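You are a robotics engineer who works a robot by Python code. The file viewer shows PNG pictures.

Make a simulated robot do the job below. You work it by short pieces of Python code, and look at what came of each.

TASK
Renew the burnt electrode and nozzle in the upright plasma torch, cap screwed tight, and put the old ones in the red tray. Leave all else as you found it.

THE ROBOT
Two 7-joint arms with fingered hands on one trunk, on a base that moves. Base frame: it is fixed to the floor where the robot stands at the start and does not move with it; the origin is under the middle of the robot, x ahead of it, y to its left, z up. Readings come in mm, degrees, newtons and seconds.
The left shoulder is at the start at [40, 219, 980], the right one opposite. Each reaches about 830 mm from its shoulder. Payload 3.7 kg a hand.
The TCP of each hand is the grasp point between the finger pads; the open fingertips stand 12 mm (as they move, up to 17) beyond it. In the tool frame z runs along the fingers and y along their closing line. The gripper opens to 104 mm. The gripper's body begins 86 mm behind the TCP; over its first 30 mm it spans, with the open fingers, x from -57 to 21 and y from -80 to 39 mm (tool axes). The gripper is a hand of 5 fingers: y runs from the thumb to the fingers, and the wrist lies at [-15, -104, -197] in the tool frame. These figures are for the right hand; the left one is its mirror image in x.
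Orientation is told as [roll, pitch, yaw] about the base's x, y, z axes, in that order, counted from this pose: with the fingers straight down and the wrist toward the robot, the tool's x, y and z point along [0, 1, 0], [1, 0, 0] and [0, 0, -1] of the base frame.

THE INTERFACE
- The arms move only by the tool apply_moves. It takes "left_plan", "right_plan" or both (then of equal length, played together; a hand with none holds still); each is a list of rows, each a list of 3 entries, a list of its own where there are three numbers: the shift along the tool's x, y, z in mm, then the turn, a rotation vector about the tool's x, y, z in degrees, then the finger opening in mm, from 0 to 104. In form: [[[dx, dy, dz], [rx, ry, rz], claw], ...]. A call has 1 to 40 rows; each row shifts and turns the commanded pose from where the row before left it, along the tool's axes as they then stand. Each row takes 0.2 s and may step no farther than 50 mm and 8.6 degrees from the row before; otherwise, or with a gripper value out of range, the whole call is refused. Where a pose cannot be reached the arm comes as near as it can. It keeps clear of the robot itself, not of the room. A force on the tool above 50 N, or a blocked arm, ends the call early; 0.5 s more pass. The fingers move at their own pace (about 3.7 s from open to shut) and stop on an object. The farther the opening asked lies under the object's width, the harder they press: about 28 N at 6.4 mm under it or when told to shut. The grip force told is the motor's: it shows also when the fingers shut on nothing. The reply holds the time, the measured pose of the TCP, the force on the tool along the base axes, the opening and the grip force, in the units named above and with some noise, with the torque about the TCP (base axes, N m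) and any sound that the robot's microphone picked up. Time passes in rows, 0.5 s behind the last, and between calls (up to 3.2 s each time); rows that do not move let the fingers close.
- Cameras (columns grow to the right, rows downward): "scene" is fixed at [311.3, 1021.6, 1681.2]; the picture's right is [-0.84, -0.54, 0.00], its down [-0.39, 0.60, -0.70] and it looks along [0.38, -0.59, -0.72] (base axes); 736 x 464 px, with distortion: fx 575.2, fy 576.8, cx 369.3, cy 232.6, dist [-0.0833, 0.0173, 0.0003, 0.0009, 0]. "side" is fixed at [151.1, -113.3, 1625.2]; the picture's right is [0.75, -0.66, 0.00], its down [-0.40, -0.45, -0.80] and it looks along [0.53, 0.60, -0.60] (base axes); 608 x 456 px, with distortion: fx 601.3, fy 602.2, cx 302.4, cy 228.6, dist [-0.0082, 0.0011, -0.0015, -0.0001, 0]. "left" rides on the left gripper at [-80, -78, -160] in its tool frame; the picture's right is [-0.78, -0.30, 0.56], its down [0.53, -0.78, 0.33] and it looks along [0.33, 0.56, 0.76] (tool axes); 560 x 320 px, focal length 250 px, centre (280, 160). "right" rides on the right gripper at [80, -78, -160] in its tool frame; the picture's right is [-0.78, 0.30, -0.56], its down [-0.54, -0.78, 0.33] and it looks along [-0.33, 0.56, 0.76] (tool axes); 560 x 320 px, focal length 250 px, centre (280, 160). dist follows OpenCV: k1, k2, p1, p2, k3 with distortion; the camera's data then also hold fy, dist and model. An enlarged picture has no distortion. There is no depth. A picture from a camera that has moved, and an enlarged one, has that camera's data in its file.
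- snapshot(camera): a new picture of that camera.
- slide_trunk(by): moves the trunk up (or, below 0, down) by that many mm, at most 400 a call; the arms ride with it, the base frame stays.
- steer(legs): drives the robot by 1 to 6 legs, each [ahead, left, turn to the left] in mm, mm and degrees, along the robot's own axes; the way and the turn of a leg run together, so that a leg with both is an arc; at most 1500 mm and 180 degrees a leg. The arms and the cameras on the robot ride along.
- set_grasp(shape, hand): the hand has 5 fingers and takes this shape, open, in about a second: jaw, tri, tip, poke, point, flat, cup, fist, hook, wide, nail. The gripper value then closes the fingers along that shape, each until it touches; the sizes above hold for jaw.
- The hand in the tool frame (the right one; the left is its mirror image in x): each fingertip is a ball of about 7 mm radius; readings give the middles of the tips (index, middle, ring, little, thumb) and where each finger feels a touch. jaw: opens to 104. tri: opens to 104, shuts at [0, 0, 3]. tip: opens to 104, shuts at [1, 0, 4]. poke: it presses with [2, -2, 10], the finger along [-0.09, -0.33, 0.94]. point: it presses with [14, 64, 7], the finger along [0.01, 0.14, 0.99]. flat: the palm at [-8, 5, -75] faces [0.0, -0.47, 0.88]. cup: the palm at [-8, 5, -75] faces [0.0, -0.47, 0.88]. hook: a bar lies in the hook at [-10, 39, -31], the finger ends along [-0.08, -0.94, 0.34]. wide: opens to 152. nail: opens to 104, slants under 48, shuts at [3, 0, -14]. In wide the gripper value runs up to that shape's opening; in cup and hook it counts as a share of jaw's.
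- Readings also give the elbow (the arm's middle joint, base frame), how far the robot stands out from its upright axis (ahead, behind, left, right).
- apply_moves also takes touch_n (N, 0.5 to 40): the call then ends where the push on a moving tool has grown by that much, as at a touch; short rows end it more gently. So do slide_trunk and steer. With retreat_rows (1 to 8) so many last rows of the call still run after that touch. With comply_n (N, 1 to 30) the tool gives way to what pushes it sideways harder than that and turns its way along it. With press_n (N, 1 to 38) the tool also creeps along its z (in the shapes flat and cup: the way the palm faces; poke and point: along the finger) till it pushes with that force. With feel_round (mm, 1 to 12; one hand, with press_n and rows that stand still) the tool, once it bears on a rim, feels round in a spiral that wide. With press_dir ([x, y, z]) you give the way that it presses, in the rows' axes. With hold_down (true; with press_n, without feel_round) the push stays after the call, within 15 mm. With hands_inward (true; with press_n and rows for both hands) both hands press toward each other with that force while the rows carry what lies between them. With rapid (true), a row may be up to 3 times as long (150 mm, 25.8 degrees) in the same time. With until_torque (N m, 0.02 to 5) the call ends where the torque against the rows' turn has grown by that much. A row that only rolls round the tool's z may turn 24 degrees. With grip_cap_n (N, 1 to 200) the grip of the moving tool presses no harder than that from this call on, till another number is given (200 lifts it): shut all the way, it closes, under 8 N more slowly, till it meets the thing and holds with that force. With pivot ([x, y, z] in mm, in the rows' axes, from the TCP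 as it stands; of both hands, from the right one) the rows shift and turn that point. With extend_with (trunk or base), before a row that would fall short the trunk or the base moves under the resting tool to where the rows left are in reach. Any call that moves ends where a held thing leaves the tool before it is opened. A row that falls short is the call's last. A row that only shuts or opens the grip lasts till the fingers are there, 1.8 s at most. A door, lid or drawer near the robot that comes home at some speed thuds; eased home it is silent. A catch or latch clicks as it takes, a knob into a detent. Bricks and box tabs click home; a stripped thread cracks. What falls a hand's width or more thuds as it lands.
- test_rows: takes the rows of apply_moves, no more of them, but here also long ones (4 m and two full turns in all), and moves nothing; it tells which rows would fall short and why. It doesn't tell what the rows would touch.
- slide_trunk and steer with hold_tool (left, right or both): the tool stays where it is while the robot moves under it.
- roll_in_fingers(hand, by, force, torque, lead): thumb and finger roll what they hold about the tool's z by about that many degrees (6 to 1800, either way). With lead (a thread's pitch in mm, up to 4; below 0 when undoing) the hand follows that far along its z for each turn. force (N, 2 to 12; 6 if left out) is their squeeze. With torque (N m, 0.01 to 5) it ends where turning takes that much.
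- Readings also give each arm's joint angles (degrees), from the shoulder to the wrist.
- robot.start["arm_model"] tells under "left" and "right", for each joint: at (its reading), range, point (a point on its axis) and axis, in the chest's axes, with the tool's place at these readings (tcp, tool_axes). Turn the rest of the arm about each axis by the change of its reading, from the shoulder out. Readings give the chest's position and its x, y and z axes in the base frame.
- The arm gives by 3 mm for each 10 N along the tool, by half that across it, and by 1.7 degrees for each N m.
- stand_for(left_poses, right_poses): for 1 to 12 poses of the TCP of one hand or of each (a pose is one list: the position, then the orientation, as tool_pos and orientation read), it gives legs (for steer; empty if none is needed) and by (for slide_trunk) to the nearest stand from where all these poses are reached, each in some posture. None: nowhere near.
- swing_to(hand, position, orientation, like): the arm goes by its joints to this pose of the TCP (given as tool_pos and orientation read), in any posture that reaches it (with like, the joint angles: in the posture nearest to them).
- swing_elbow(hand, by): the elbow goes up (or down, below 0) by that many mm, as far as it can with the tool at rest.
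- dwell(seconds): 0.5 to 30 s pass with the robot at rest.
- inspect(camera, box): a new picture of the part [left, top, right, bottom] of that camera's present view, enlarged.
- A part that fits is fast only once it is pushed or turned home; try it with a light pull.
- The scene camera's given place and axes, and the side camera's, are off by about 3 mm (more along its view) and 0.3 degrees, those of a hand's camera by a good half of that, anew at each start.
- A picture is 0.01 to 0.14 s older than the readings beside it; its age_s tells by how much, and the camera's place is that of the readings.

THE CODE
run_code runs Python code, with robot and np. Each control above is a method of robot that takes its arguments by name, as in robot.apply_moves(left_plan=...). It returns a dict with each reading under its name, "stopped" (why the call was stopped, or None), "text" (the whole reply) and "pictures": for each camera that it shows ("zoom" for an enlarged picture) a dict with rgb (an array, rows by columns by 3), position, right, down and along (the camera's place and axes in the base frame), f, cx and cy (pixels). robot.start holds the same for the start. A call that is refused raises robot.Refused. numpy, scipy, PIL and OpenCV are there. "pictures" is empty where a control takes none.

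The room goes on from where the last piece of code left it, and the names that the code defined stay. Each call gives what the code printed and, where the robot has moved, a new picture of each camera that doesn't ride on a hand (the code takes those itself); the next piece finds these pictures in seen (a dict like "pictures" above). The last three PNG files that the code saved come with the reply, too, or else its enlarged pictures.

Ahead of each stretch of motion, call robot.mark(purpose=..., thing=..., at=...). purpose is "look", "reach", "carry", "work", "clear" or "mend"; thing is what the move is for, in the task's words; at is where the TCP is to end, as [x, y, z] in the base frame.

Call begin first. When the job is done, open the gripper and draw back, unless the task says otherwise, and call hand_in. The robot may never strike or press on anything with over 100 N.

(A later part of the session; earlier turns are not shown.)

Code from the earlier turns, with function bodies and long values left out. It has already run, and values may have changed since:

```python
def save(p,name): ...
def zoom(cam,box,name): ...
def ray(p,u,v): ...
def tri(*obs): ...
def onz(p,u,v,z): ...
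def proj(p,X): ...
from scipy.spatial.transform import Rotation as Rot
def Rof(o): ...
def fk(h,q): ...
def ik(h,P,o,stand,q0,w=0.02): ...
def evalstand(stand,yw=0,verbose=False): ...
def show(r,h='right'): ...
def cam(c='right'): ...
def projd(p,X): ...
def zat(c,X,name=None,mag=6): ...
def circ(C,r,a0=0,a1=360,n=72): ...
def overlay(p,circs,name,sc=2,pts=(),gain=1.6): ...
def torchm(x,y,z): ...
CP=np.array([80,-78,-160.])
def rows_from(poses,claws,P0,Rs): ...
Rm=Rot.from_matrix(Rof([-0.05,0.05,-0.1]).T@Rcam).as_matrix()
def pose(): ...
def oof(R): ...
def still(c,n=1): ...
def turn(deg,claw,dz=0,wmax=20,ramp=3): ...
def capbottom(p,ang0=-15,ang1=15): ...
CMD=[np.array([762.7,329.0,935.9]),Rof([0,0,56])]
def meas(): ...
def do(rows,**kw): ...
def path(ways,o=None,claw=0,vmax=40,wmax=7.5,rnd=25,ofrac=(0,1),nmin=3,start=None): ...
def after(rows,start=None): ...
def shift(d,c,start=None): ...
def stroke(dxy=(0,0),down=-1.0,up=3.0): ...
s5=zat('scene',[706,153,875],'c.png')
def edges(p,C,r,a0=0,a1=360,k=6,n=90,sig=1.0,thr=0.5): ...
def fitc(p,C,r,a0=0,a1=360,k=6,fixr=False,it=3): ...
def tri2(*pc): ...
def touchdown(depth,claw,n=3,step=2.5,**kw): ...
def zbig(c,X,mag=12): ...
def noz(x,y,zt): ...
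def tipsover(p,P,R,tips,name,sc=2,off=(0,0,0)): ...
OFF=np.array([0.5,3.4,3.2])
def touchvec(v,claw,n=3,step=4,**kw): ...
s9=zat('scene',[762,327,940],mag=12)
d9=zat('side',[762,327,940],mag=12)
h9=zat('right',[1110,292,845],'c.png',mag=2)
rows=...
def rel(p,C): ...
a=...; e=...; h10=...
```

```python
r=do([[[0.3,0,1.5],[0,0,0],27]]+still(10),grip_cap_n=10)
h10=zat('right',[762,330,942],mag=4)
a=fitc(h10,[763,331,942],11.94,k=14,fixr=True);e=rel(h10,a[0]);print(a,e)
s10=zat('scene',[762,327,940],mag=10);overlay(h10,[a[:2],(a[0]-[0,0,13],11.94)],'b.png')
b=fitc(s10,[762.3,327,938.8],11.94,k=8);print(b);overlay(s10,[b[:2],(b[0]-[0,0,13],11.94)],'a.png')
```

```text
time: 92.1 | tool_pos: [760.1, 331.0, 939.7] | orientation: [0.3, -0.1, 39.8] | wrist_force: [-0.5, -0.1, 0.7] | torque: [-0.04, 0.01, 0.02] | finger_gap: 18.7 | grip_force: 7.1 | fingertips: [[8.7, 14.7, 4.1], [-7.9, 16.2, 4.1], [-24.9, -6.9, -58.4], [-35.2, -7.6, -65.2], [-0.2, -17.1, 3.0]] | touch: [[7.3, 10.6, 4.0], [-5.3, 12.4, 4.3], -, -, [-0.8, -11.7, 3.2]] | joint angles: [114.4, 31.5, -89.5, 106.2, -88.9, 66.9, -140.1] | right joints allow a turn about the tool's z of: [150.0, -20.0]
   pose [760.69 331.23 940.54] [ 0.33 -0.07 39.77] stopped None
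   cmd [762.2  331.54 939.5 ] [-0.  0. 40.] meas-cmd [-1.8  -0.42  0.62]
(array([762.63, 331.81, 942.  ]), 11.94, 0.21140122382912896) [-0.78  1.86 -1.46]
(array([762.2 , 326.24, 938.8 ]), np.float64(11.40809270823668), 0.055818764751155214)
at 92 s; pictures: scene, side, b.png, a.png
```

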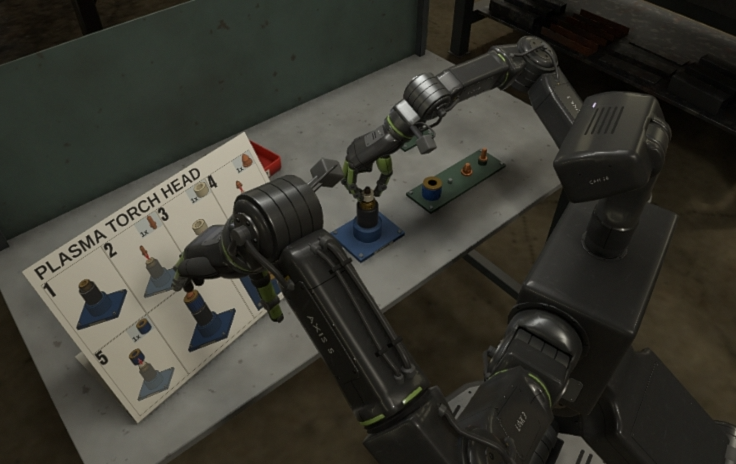

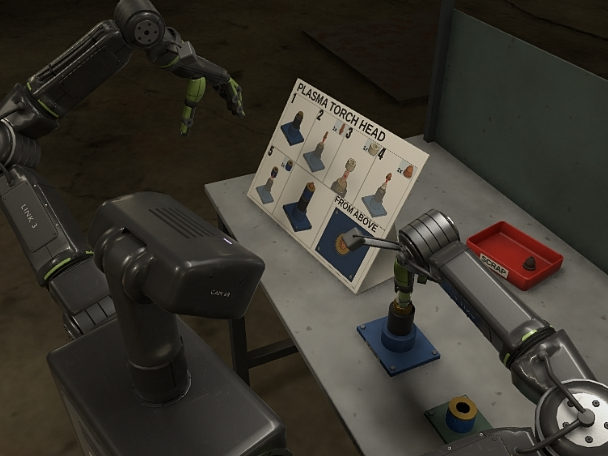

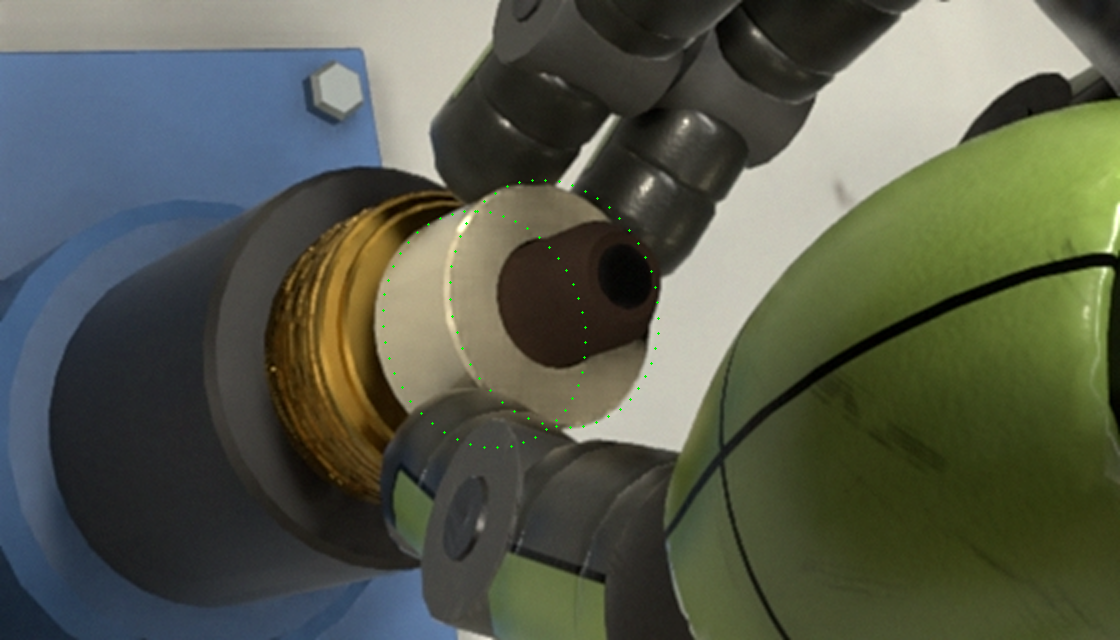

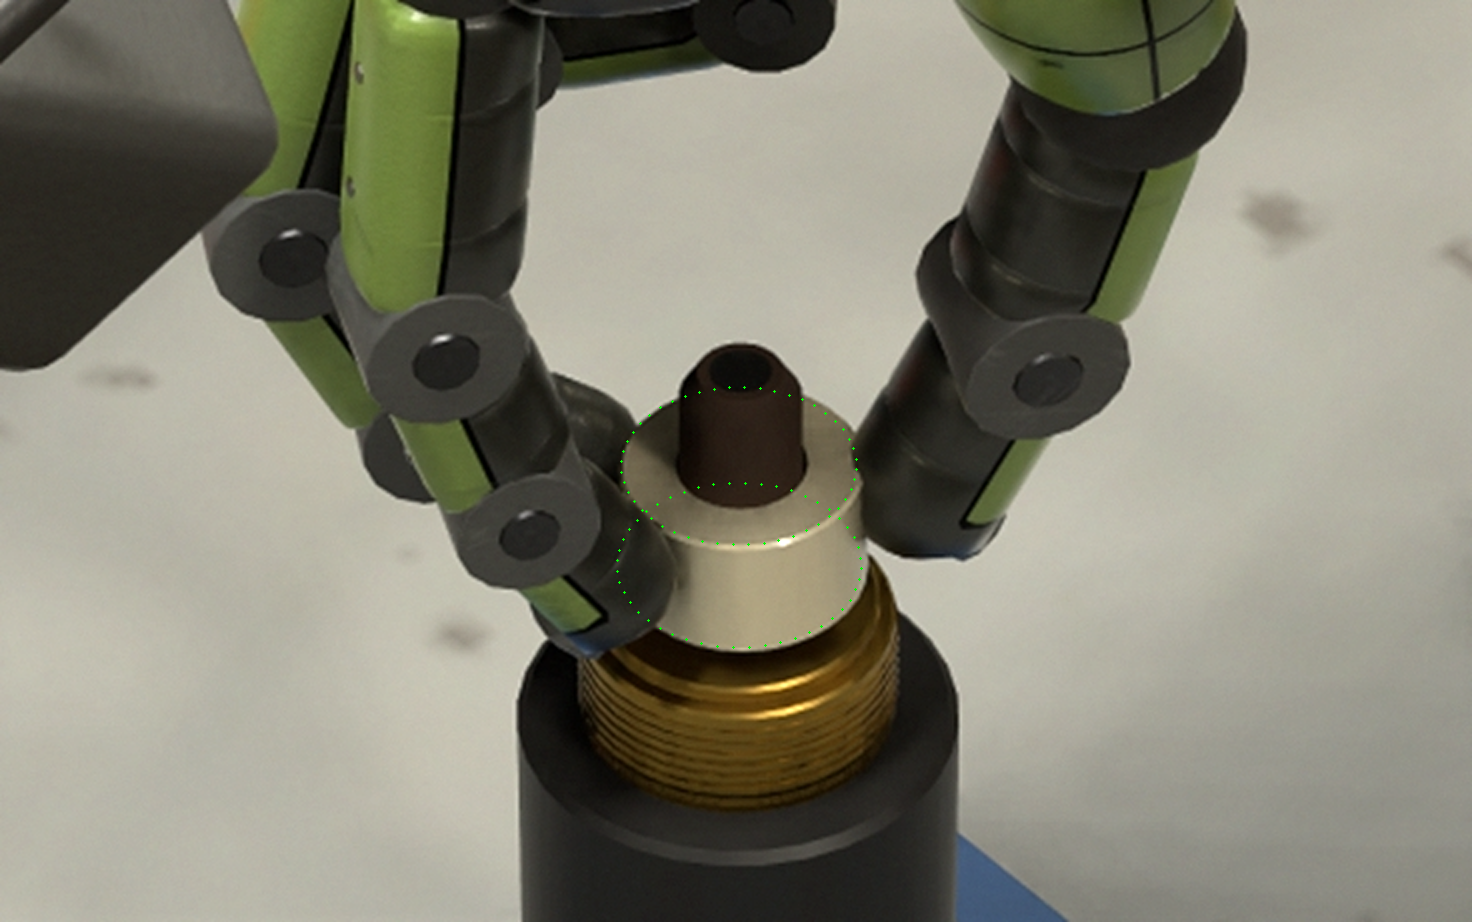

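```python
robot.mark(purpose='carry',thing='swirl ring',at=[690,98,841])
r=do([[[0,0,-d],[0,0,0],10] for d in (2,3,3)],touch_n=5)
s11=zat('scene',[762,327,940],'a.png',mag=10)
b=fitc(s11,[762,326.4,954.9],3,k=6);print(b)
if np.linalg.norm(b[0][:2]-[762,326.4])<1.5 and not r['stopped']:
    r=do([[[0,0,-d],[0,0,0],10] for d in (4,5,6,7,8)])
    s11=zat('scene',[762,327,950],'b.png',mag=10);h11=zat('right',[762,330,960],'c.png',mag=4)
```

```text
time: 93.1 | tool_pos: [760.6, 330.0, 948.9] | orientation: [0.3, -0.1, 39.8] | wrist_force: [0.3, 0.1, 0.9] | torque: [0.01, 0.01, -0.01] | finger_gap: 17.5 | grip_force: 6.8 | fingertips: [[8.7, 14.7, 4.1], [-8.5, 15.6, 2.4], [-25.1, -5.4, -65.2], [-37.2, -4.7, -69.9], [0.0, -15.6, 3.6]] | touch: [[6.5, 10.3, 4.3], [-6.1, 10.8, 2.8], -, -, [-1.3, -10.9, 3.5]] | joint angles: [115.0, 31.2, -88.9, 105.2, -87.9, 67.6, -140.9] | right joints allow a turn about the tool's z of: [150.0, -20.0]
   pose [761.17 331.23 950.44] [ 0.38 -0.2  39.74] stopped None
   cmd [762.2  331.54 947.5 ] [-0.  0. 40.] meas-cmd [-1.31 -0.92  2.17]
(array([762.01, 325.69, 954.9 ]), np.float64(2.603148809592586), 0.1522101358150434)
time: 94.6 | tool_pos: [762.7, 329.5, 979.4] | orientation: [0.4, -0.1, 39.8] | wrist_force: [0.4, -0.7, -0.4] | torque: [-0.01, 0.0, -0.01] | finger_gap: 19.7 | grip_force: 6.5 | fingertips: [[7.9, 14.8, 4.2], [-8.5, 15.6, 2.4], [-24.7, -4.7, -64.9], [-37.1, -5.0, -70.9], [-1.0, -16.1, 1.7]] | touch: [[6.0, 11.4, 3.9], [-6.0, 11.6, 4.0], -, -, [-1.5, -9.9, 3.6]] | joint angles: [117.8, 30.3, -87.7, 101.8, -84.1, 69.8, -143.3] | right joints allow a turn about the tool's z of: [140.0, -20.0]
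   pose [762.13 329.7  979.95] [ 0.22 -0.05 39.78] stopped None
   cmd [762.2  331.54 977.5 ] [-0.  0. 40.] meas-cmd [ 0.22 -1.94  2.18]
at 95 s; pictures: scene, side, a.png, b.png, c.png
```

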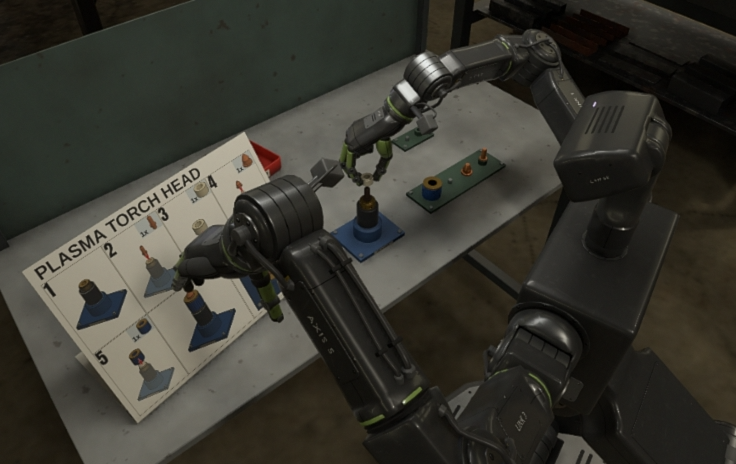

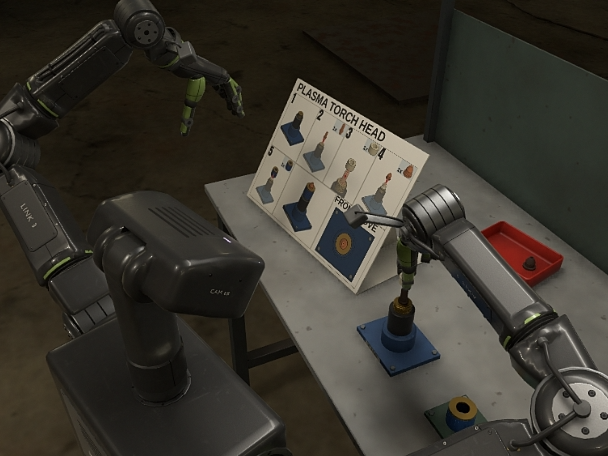

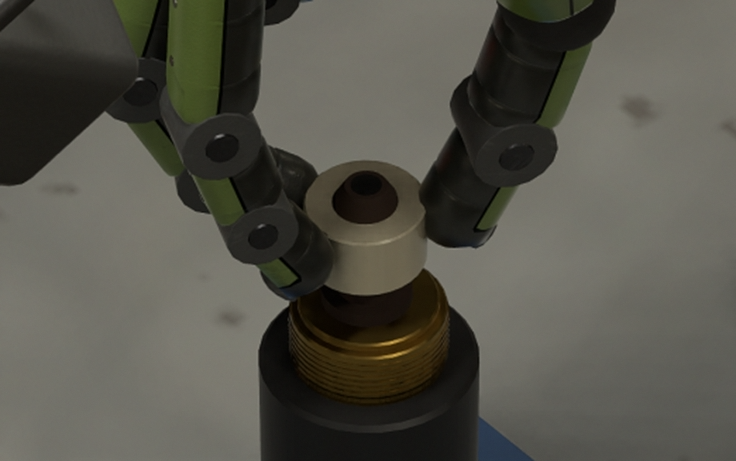

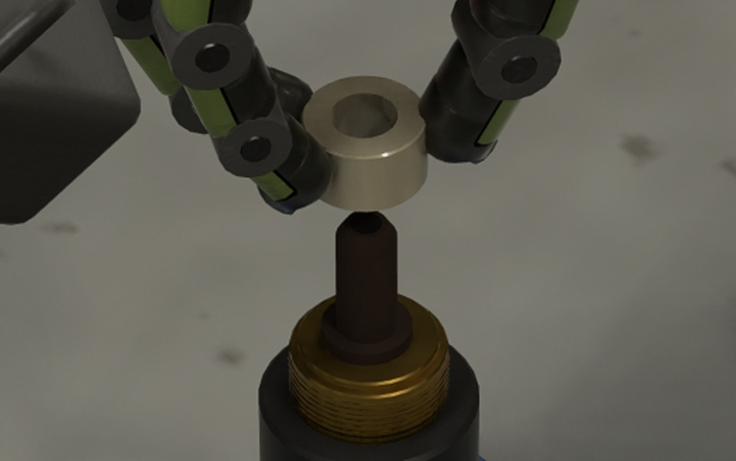

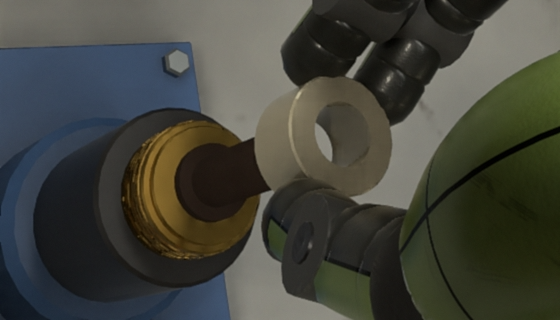

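```python
b=fitc(s5,onz(s5,469,236.5,835.9),3.9,k=4);print('peg F',b);PEGF=b[0]
PEG=PEGF+OFF
rows=path([[762.2,331.5,992],[PEG[0]-0.8,PEG[1]+1,950],[PEG[0]-0.8,PEG[1]+1,874]],[0,0,15],claw=10,ofrac=(0.05,0.85),rnd=[10,40])
r=do(rows)
s12=zat('scene',PEGF+[0,0,20],'a.png',mag=10);h12=zat('right',PEG+[0,0,20],'b.png',mag=4)
```

```text
peg F (array([691.35,  92.32, 835.9 ]), np.float64(4.033785998270164), 0.07388508679477024)
time: 97.9 | tool_pos: [686.7, 95.5, 876.3] | orientation: [0.1, 0.0, 14.8] | wrist_force: [-0.2, 0.2, 0.1] | torque: [-0.01, -0.03, 0.0] | finger_gap: 17.9 | grip_force: 7.2 | fingertips: [[9.5, 14.5, 2.9], [-7.6, 15.6, 3.6], [-24.7, -4.7, -64.9], [-37.1, -5.0, -70.9], [0.3, -17.6, 2.9]] | touch: [[5.6, 9.5, 5.2], [-5.0, 11.7, 3.7], -, -, [-0.5, -11.4, 2.9]] | joint angles: [115.2, 77.5, -94.7, 135.5, -97.8, 73.4, -133.9] | right joints allow a turn about the tool's z of: [320.0, -20.0]
   pose [687.33  94.66 876.51] [ 0.14  0.07 14.76] stopped None
   cmd [691.05  96.72 874.  ] [ 0.  0. 15.] meas-cmd [-4.03 -1.64  2.4 ]
at 98 s; pictures: scene, side, a.png, b.png
```

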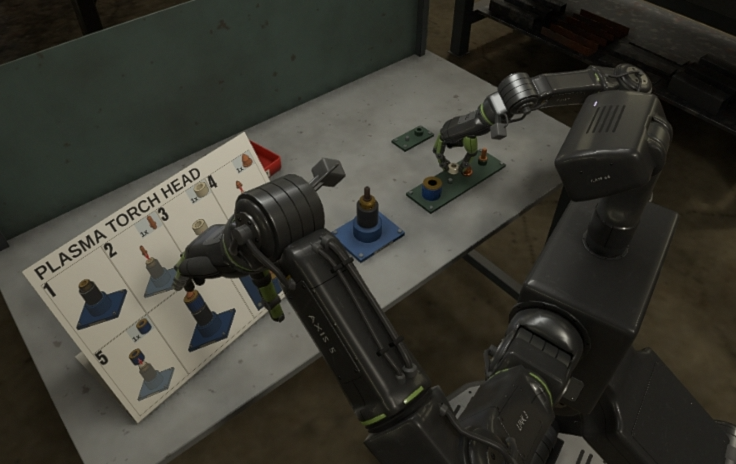

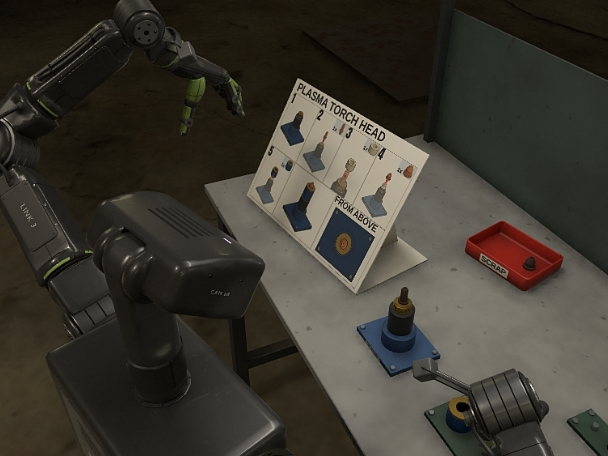

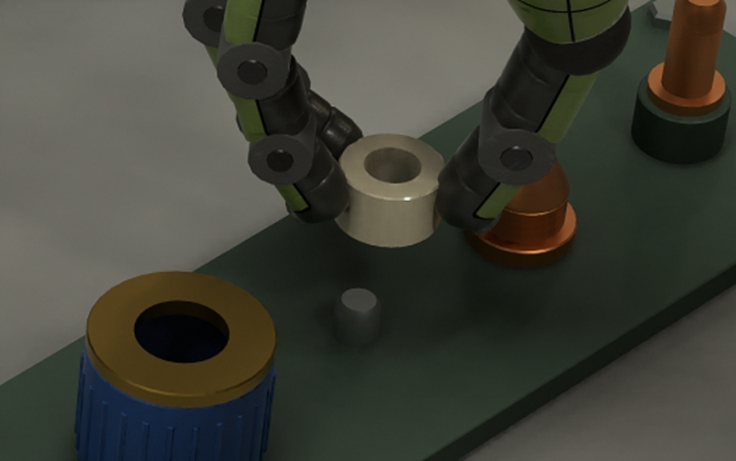

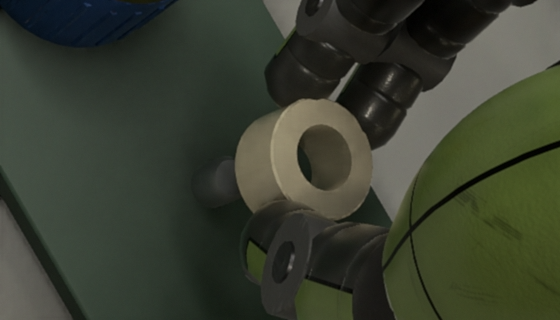

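```python
zt=meas()[0][2]+1.9
a=fitc(s12,onz(s12,392,165,zt-3.2),6.5,k=5);a2=fitc(s12,a[0]-[0,0,13],11.95,-60,50,k=6,fixr=True)
pg=fitc(s12,PEGF,4,k=4);pb=fitc(s12,[691.3,92.3,827],5.2,-80,80,k=4)
print('scene ring top',a,'\n bottom',a2,'\n peg',pg,'\n pegbase',pb)
zc_=pose()[0][2]+1.9
b=fitc(h12,onz(h12,324,157,zc_),6.5,k=5);b2=fitc(h12,b[0]-[0,0,13],11.95,-60,30,k=6,fixr=True)
hp=fitc(h12,onz(h12,232,178,839.1),4.03,-100,100,k=4,fixr=True)
print('hand ring top',b,rel(h12,b[0]),'\n bottom',b2,'\n peg',hp)
overlay(s12,[a[:2],a2[:2],pg[:2],pb[:2]],'a.png',gain=2);overlay(h12,[b[:2],b2[:2],hp[:2],(hp[0]-[0,0,9],5.2)],'b.png',gain=2.5)
```

```text
scene ring top (array([688.28,  90.41, 875.1 ]), np.float64(6.294452081459736), 0.04226887399618118) 
 bottom (array([687.95,  91.26, 862.1 ]), 11.95, 0.019040761563699604) 
 peg (array([691.22,  92.33, 835.9 ]), np.float64(4.023863519066716), 0.025034574946413812) 
 pegbase (array([690.87,  94.35, 827.  ]), np.float64(4.528674380810725), 0.04285897954202822)
hand ring top (array([688.25,  95.02, 878.41]), np.float64(6.229233601928796), 0.04219395367707568) [ 0.11  0.98 -1.9 ] 
 bottom (array([687.89,  95.3 , 865.41]), 11.95, 0.016620678515819165) 
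 peg (array([690.93,  96.35, 839.1 ]), 4.03, 0.09743892346698058)
at 98 s; pictures: a.png, b.png
```

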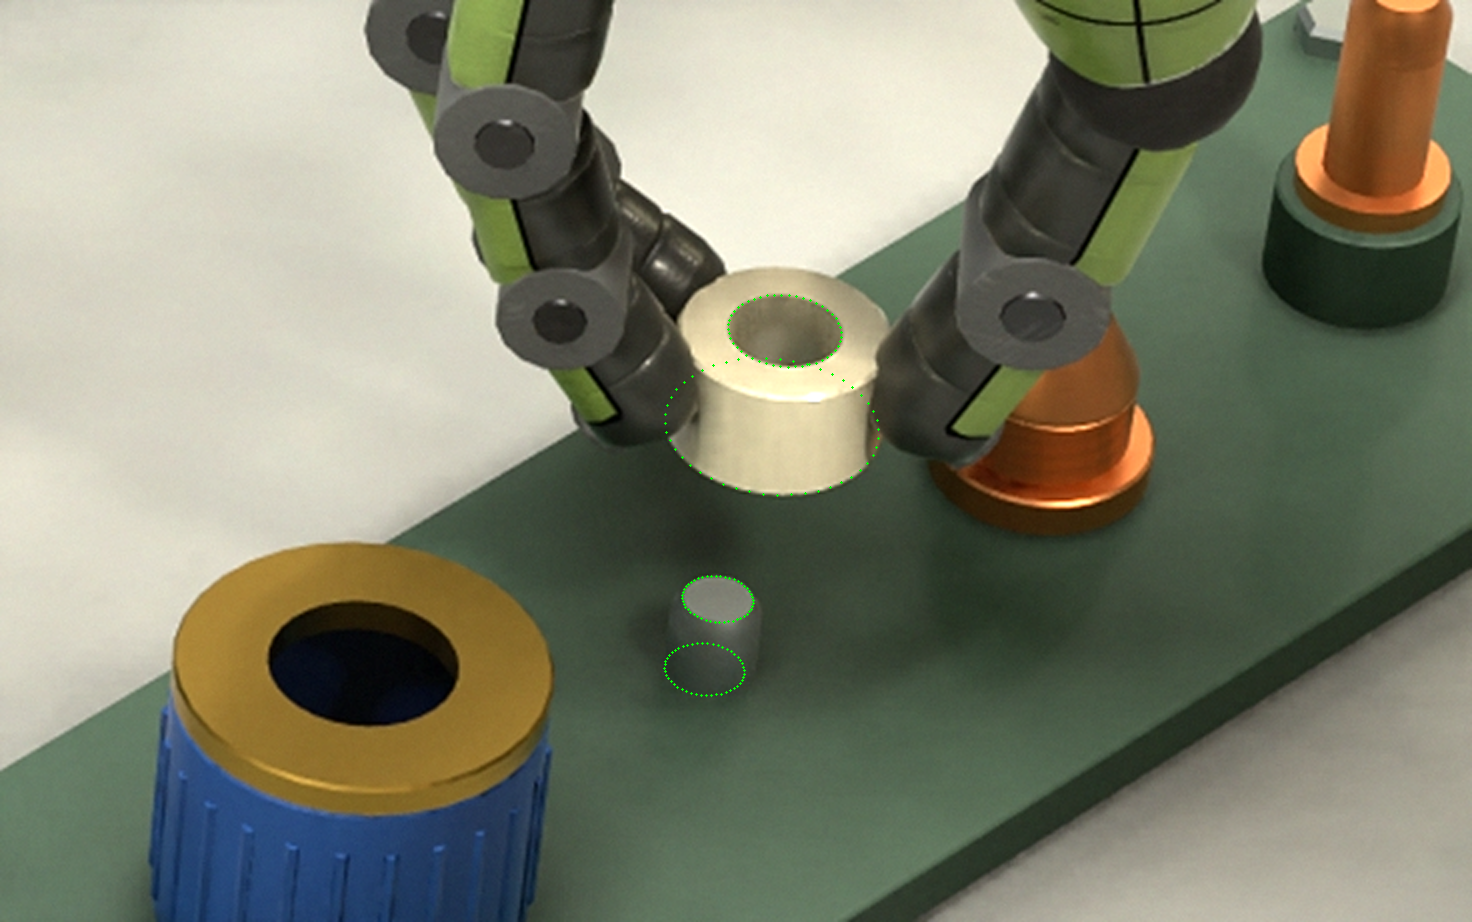

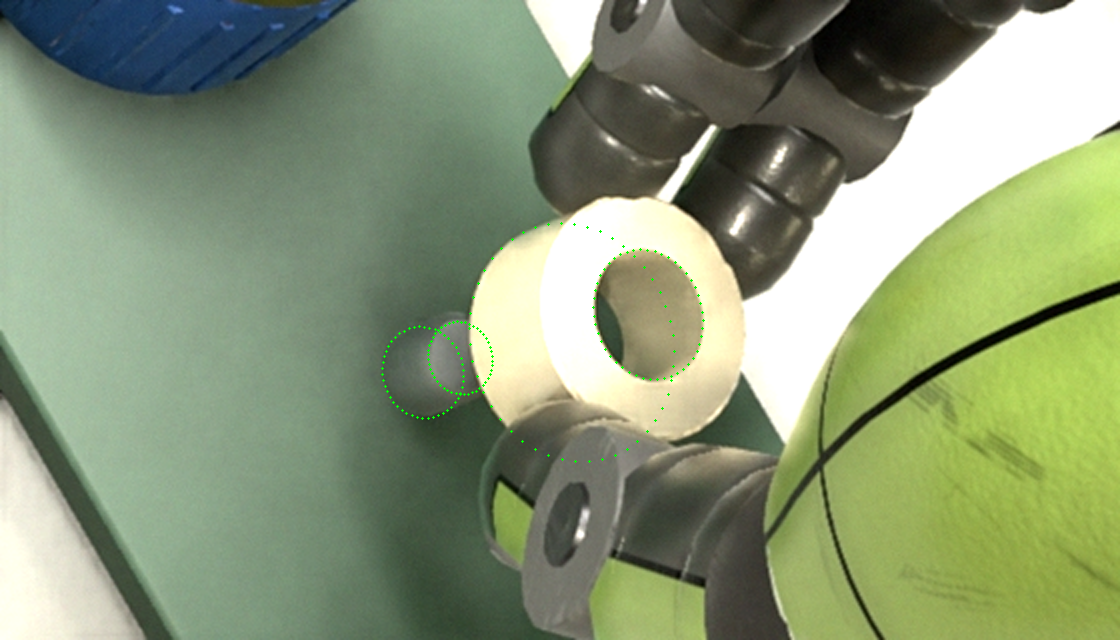

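```python
def ringF(guess):
    zt=meas()[0][2]+1.9-3.2
    s=zat('scene',np.r_[guess[:2],zt-8],mag=10);a=fitc(s,np.r_[guess[:2],zt],6.3,k=12,fixr=True,it=4);return s,a
r=do(path([CMD[0]+[2.0,1.6,-8],CMD[0]+[2.0,1.6,-21]],None,claw=10,vmax=8))
s13,a=ringF(np.array([691,92.8]));print(a);overlay(s13,[a[:2]],'a.png',sc=1)
e=np.array([691,92.8])-a[0][:2];print(e)
if np.linalg.norm(e)<1.2:
    r=touchvec([0,0,-16],10,n=2.5,step=2)
    s13,a=ringF(np.array([691,92.8]));print(a);overlay(s13,[a[:2]],'b.png',sc=1)
```

```text
time: 98.9 | tool_pos: [691.5, 98.4, 855.3] | orientation: [0.1, 0.0, 14.8] | wrist_force: [0.3, -0.8, -1.0] | torque: [0.0, 0.01, -0.01] | finger_gap: 17.9 | grip_force: 6.6 | fingertips: [[9.5, 14.5, 2.9], [-7.6, 15.6, 3.6], [-24.7, -4.7, -64.9], [-37.1, -5.0, -70.9], [0.3, -17.6, 2.9]] | touch: [[5.9, 9.8, 4.4], [-5.2, 11.1, 3.2], -, -, [-0.8, -11.0, 3.8]] | joint angles: [112.0, 77.2, -96.4, 136.1, -102.2, 70.8, -132.3] | right joints allow a turn about the tool's z of: [320.0, -20.0]
   pose [692.03  98.53 855.6 ] [ 0.14  0.08 14.71] stopped None
   cmd [693.05  98.32 853.  ] [ 0.  0. 15.] meas-cmd [-1.28  0.15  2.45]
(array([692.6 ,  93.28, 854.15]), 6.3, 0.047102420479452345)
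[-1.6  -0.48]
at 99 s; pictures: scene, side, a.png
```

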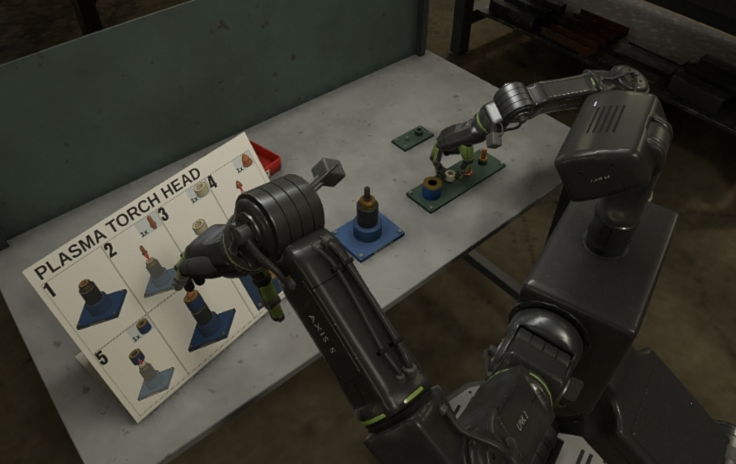

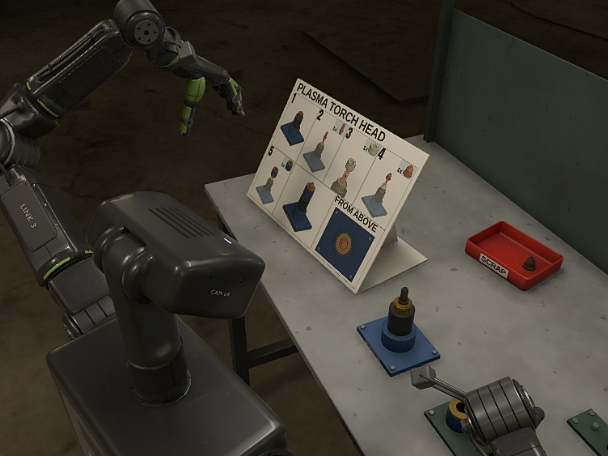

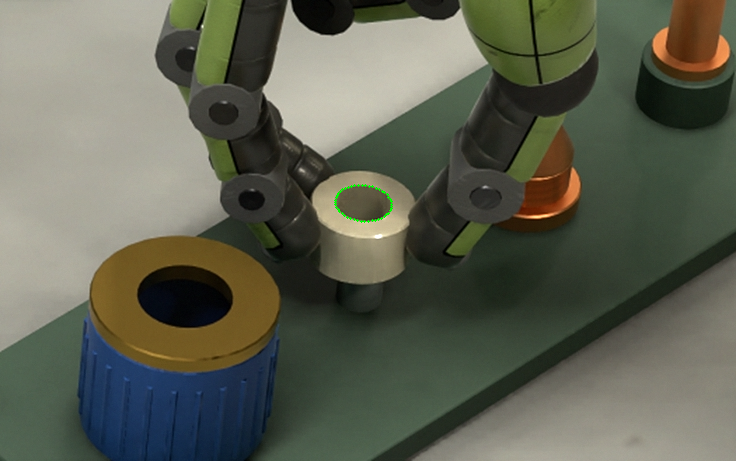

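```python
def insert(dxy,depth,claw,n=2.5,step=2,**kw):
    P0,R=CMD[0]+np.r_[dxy,0],CMD[1].copy();k=int(np.ceil(depth/step))
    r=do(shift(np.r_[dxy,-0.5],claw)+shift([0,0,-depth/k],claw)*k,touch_n=n,**kw)
    if r['stopped']: CMD[0]=np.r_[P0[:2],meas()[0][2]];CMD[1]=R
    return r
r=insert([-1.7,-0.1],17,10)
s13,a=ringF(np.array([691,92.8]));print(a);overlay(s13,[a[:2]],'b.png',sc=1)
h13=zat('right',PEG,'a.png',mag=4)
```

```text
time: 101.6 | tool_pos: [690.3, 96.7, 841.6] | orientation: [0.1, -0.1, 14.8] | wrist_force: [0.7, -0.4, 1.9] | torque: [-0.01, -0.02, 0.0] | finger_gap: 16.6 | grip_force: 9.9 | fingertips: [[9.5, 14.5, 2.9], [-9.1, 14.7, 3.6], [-24.7, -4.7, -64.9], [-37.1, -5.0, -70.9], [-0.9, -15.3, 3.0]] | touch: [[5.8, 11.1, 3.5], [-6.4, 11.8, 3.9], -, -, [-1.4, -10.8, 2.3]] | joint angles: [109.7, 78.2, -97.2, 137.0, -104.9, 69.1, -132.0] | right joints allow a turn about the tool's z of: [320.0, -20.0] | stopped in row 10 (right hand): the force on the tool changed by as much as was asked; the commanded pose now lies on the row's line, as far along as the tool got
   pose [690.24  97.82 841.44] [ 0.2  -0.02 14.79] stopped stopped in row 10 (right hand): the force on the tool changed by as much as was asked; the commanded pose now lies on the row's line, as far along as the tool got
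   cmd [690.27  97.26 841.52] [ 0.15 -0.06 14.8 ] meas-cmd [0. 0. 0.]
(array([691.55,  91.93, 840.22]), 6.3, 0.06911331944371968)
at 102 s; pictures: scene, side, b.png, a.png
```

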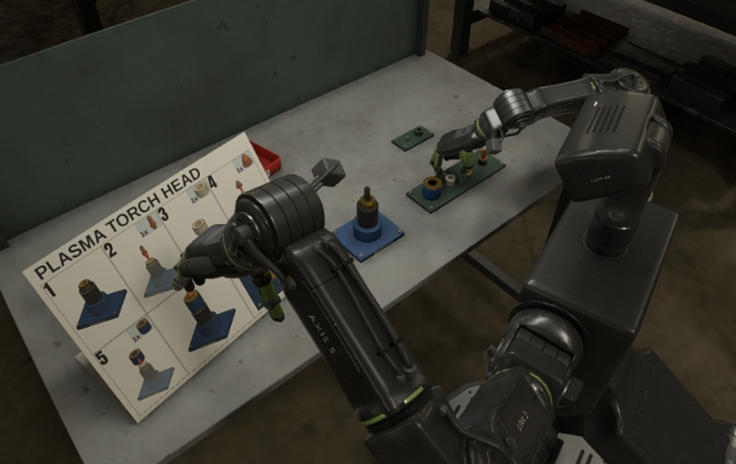

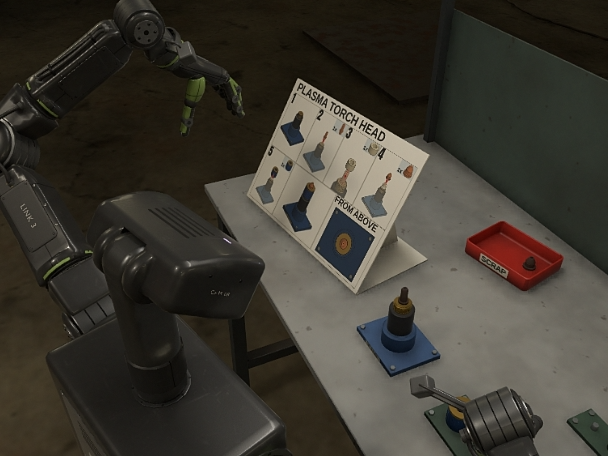

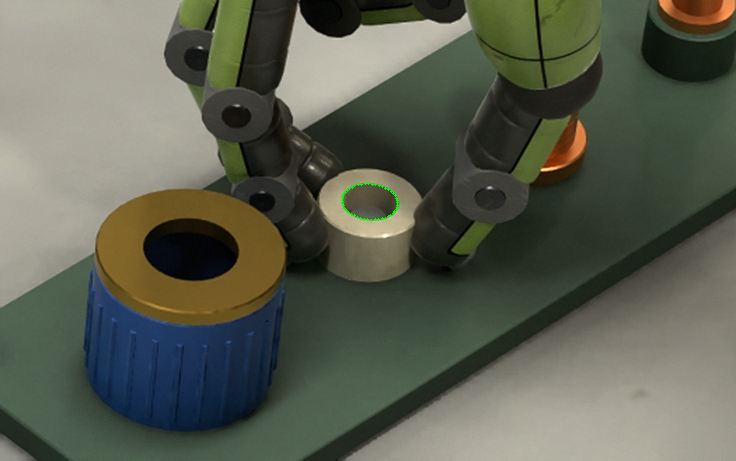

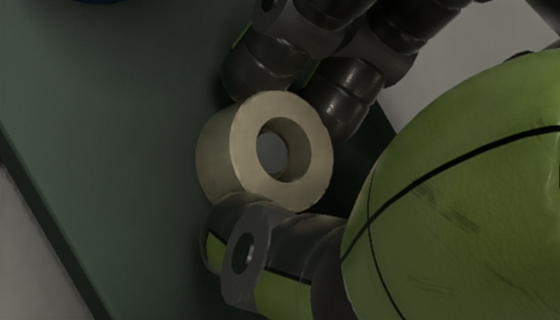

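```python
RINGPOSE=CMD[0].copy();print(RINGPOSE)
s14=zat('scene',[762,327,940],mag=12);d14=zat('side',[762,327,940],mag=12)
def elm(x,y,zt): return [([x,y,zt],4),([x,y,zt-4],6),([x,y,zt-30],9),([x,y,zt-33],9)]
overlay(s14,elm(762,326.6,955),'c.png')
robot.mark(purpose='clear',thing='swirl ring',at=[691,98,900])
r=do(still(33))
robot.mark(purpose='reach',thing='burnt electrode',at=[761,329,949])
rows=shift([0,0,5],33)+shift([0,0,12],33)
rows+=path([[RINGPOSE[0],RINGPOSE[1],950],[762.1,330.1,1005],[762.1,330.1,948]],[0,0,40],claw=33,rnd=[45,28],ofrac=(0.1,0.9),start=after(rows))
for k in range(len(rows)-8,len(rows)): rows[k][2]=24
r=do(rows)
s15=zat('scene',[762,327,940],'a.png',mag=10);h15=zat('right',[762,330,945],mag=4)
a=fitc(h15,[762.5,330.2,958],3.1,k=14,fixr=True);print(a,rel(h15,a[0]));overlay(h15,elm(*a[0]),'b.png',gain=2.2)
```

```text
[691.35  98.22 841.52]
time: 102.9 | tool_pos: [690.9, 96.2, 840.1] | orientation: [0.1, 0.0, 14.8] | wrist_force: [-0.1, -0.9, -0.2] | mean force: [0.05, -0.11, 0.34] | torque: [0.0, 0.03, -0.02] | finger_gap: 33.9 | grip_force: 0.1 | fingertips: [[8.3, 24.4, 3.4], [-8.4, 24.2, 3.9], [-25.0, -7.6, -57.8], [-36.3, -8.2, -63.3], [-0.5, -25.2, 3.0]] | joint angles: [109.7, 78.2, -97.2, 137.0, -105.0, 69.1, -132.0] | right joints allow a turn about the tool's z of: [320.0, -20.0]
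   pose [690.04  97.89 840.89] [ 0.2   0.02 14.79] stopped None
   cmd [691.35  98.22 841.52] [ 0.  0. 15.] meas-cmd [-0.88 -1.17 -1.03]
time: 106.7 | tool_pos: [760.6, 328.5, 946.3] | orientation: [0.4, 0.3, 39.7] | wrist_force: [0.7, -0.3, 0.4] | torque: [-0.01, -0.01, -0.02] | finger_gap: 23.3 | grip_force: 0.0 | fingertips: [[8.6, 19.6, 3.6], [-7.3, 18.5, 4.6], [-24.7, -7.1, -55.1], [-37.1, -8.4, -61.4], [-0.2, -19.8, 3.1]] | joint angles: [113.7, 31.5, -88.0, 105.8, -88.7, 68.4, -140.7] | right joints allow a turn about the tool's z of: [150.0, -20.0]
   pose [760.52 328.05 946.42] [ 0.32  0.1  39.68] stopped None
   cmd [762.1 330.1 948. ] [-0.  0. 40.] meas-cmd [-1.54 -1.83 -1.64]
(array([759.77, 330.5 , 958.  ]), 3.1, 0.23595369970457192) [  2.43   0.97 -11.57]
at 107 s; pictures: scene, side, c.png, a.png, b.png
```

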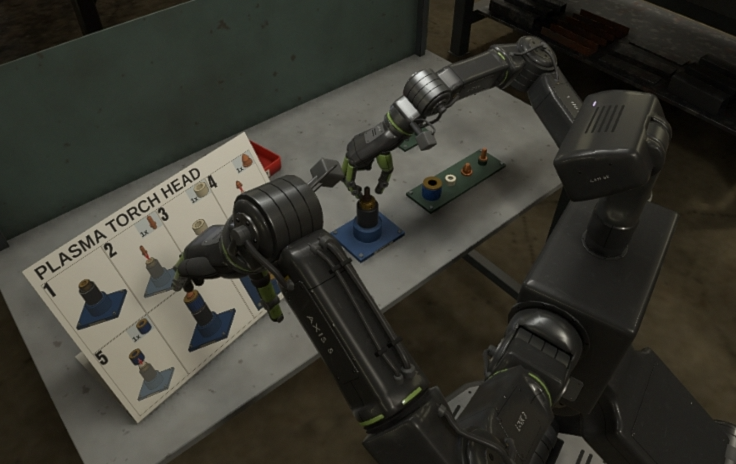

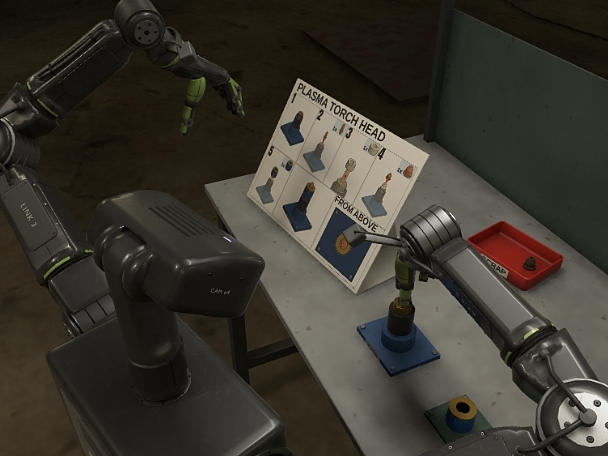

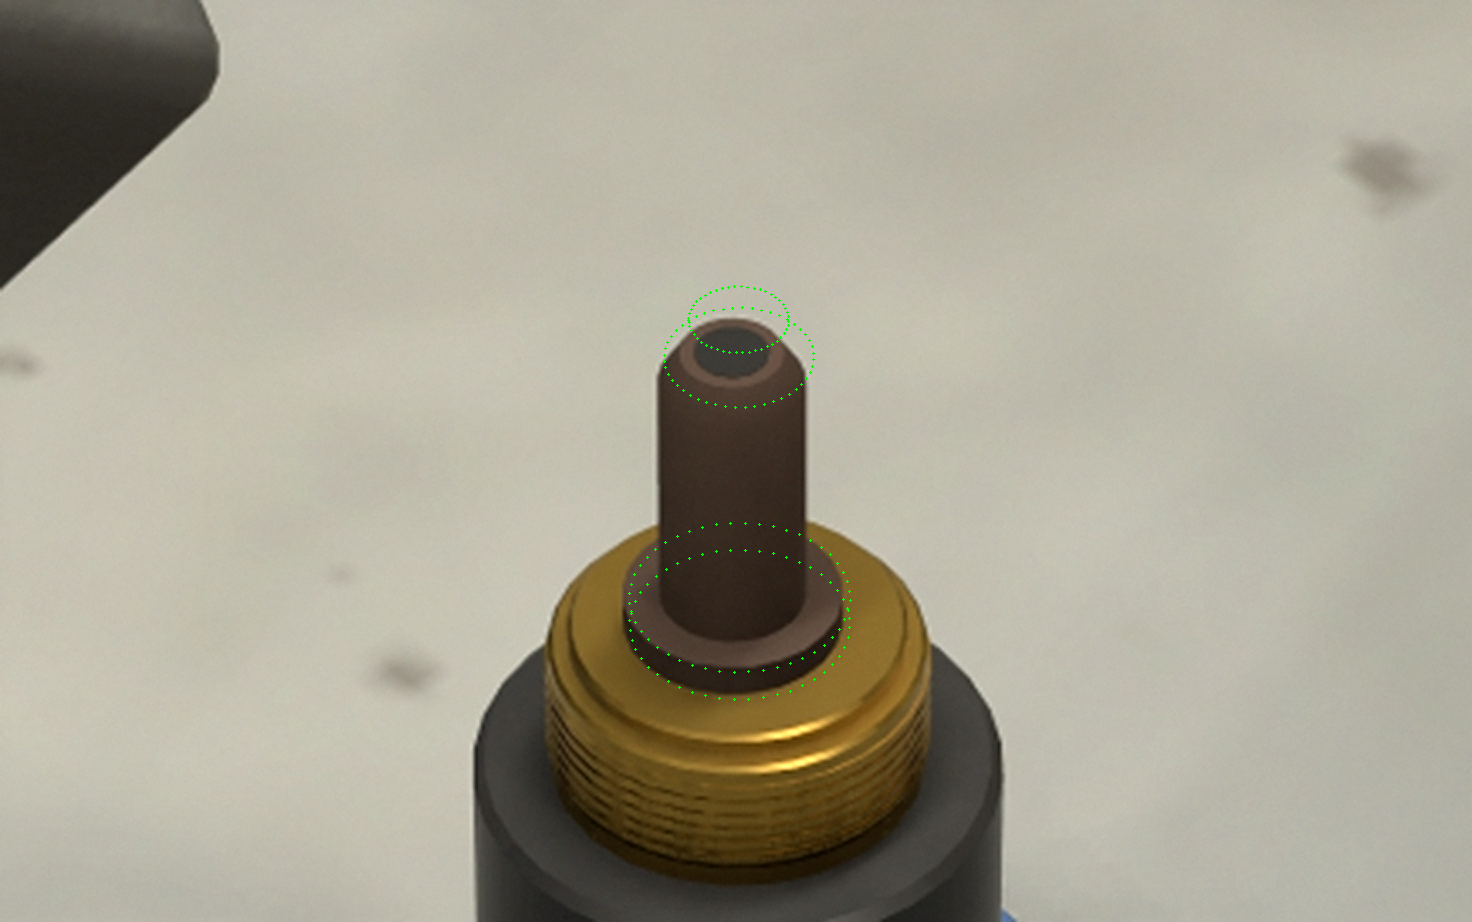

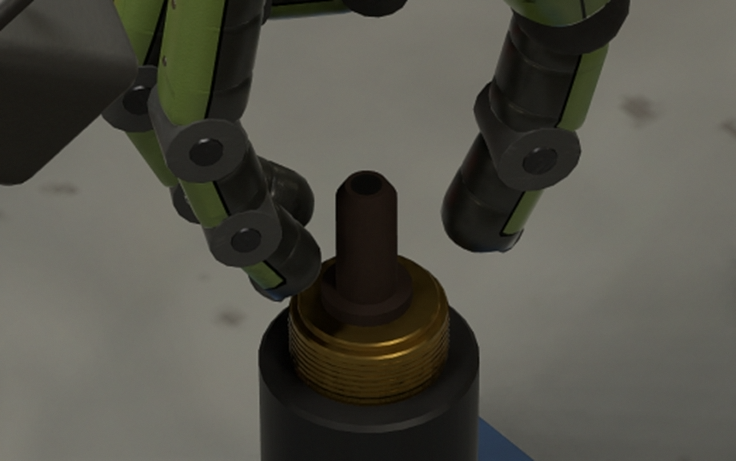

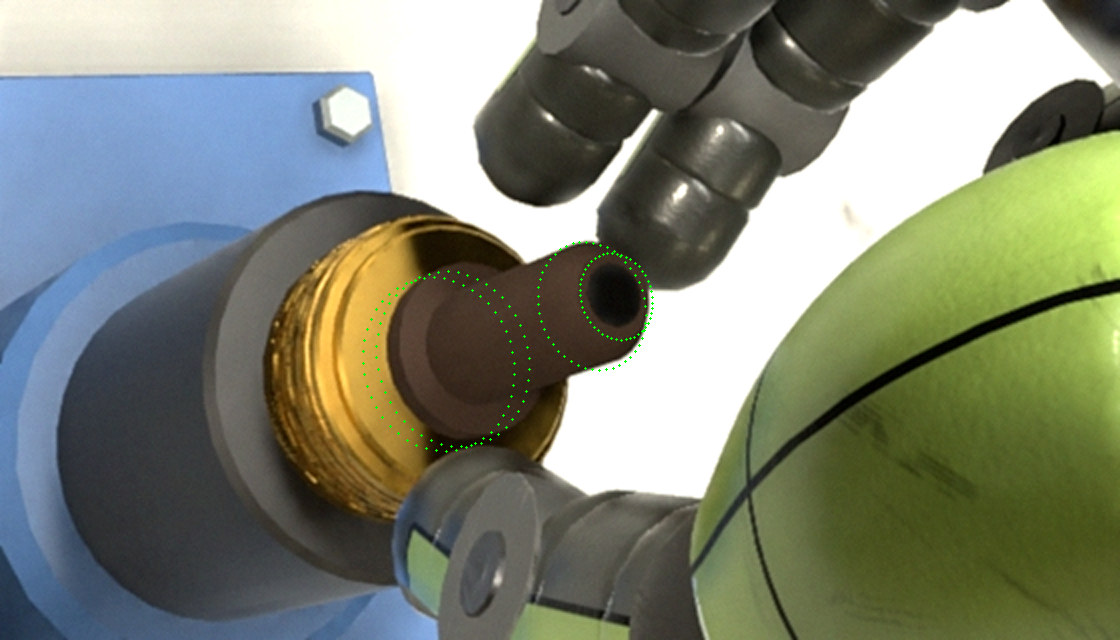

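```python
def elm(x,y,zt): return [([x,y,zt],4),([x,y,zt-3.5],6),([x,y,zt-26],9),([x,y,zt-29],9)]
r=do([[[0.4,0.3,0],[0,0,0],24]]+still(0),grip_cap_n=9)
s15=zat('scene',[762,327,940],mag=10);h15=zat('right',[762,330,945],mag=4)
overlay(s15,elm(762,326.8,951.5),'a.png',gain=2.2)
a=fitc(h15,[762.3,330.4,954.7],3.1,k=14,fixr=True);print(a,rel(h15,a[0]));overlay(h15,elm(*a[0]),'b.png',gain=2.2)
```

```text
time: 108.4 | tool_pos: [760.7, 328.4, 946.2] | orientation: [0.4, 0.3, 39.7] | wrist_force: [-0.1, -0.5, 0.3] | torque: [0.02, 0.02, -0.01] | finger_gap: 4.8 | grip_force: 6.6 | fingertips: [[8.9, 11.3, 3.8], [-8.5, 7.4, 3.7], [-25.7, -6.7, -58.8], [-36.5, -8.6, -65.2], [1.3, -7.8, 3.6]] | touch: [[4.8, 7.8, 4.0], [-3.7, 5.6, 5.1], -, -, [1.0, -1.9, 2.9]] | joint angles: [113.7, 31.5, -88.0, 105.8, -88.7, 68.4, -140.7] | right joints allow a turn about the tool's z of: [150.0, -20.0]
   pose [760.63 327.88 946.33] [ 0.3   0.11 39.68] stopped None
   cmd [762.07 330.6  948.  ] [-0.  0. 40.] meas-cmd [-1.41 -2.46 -1.74]
(array([762.43, 332.  , 954.7 ]), 3.1, 0.14303721787194923) [ 2.06  4.   -8.37]
at 108 s; pictures: scene, side, a.png, b.png
```

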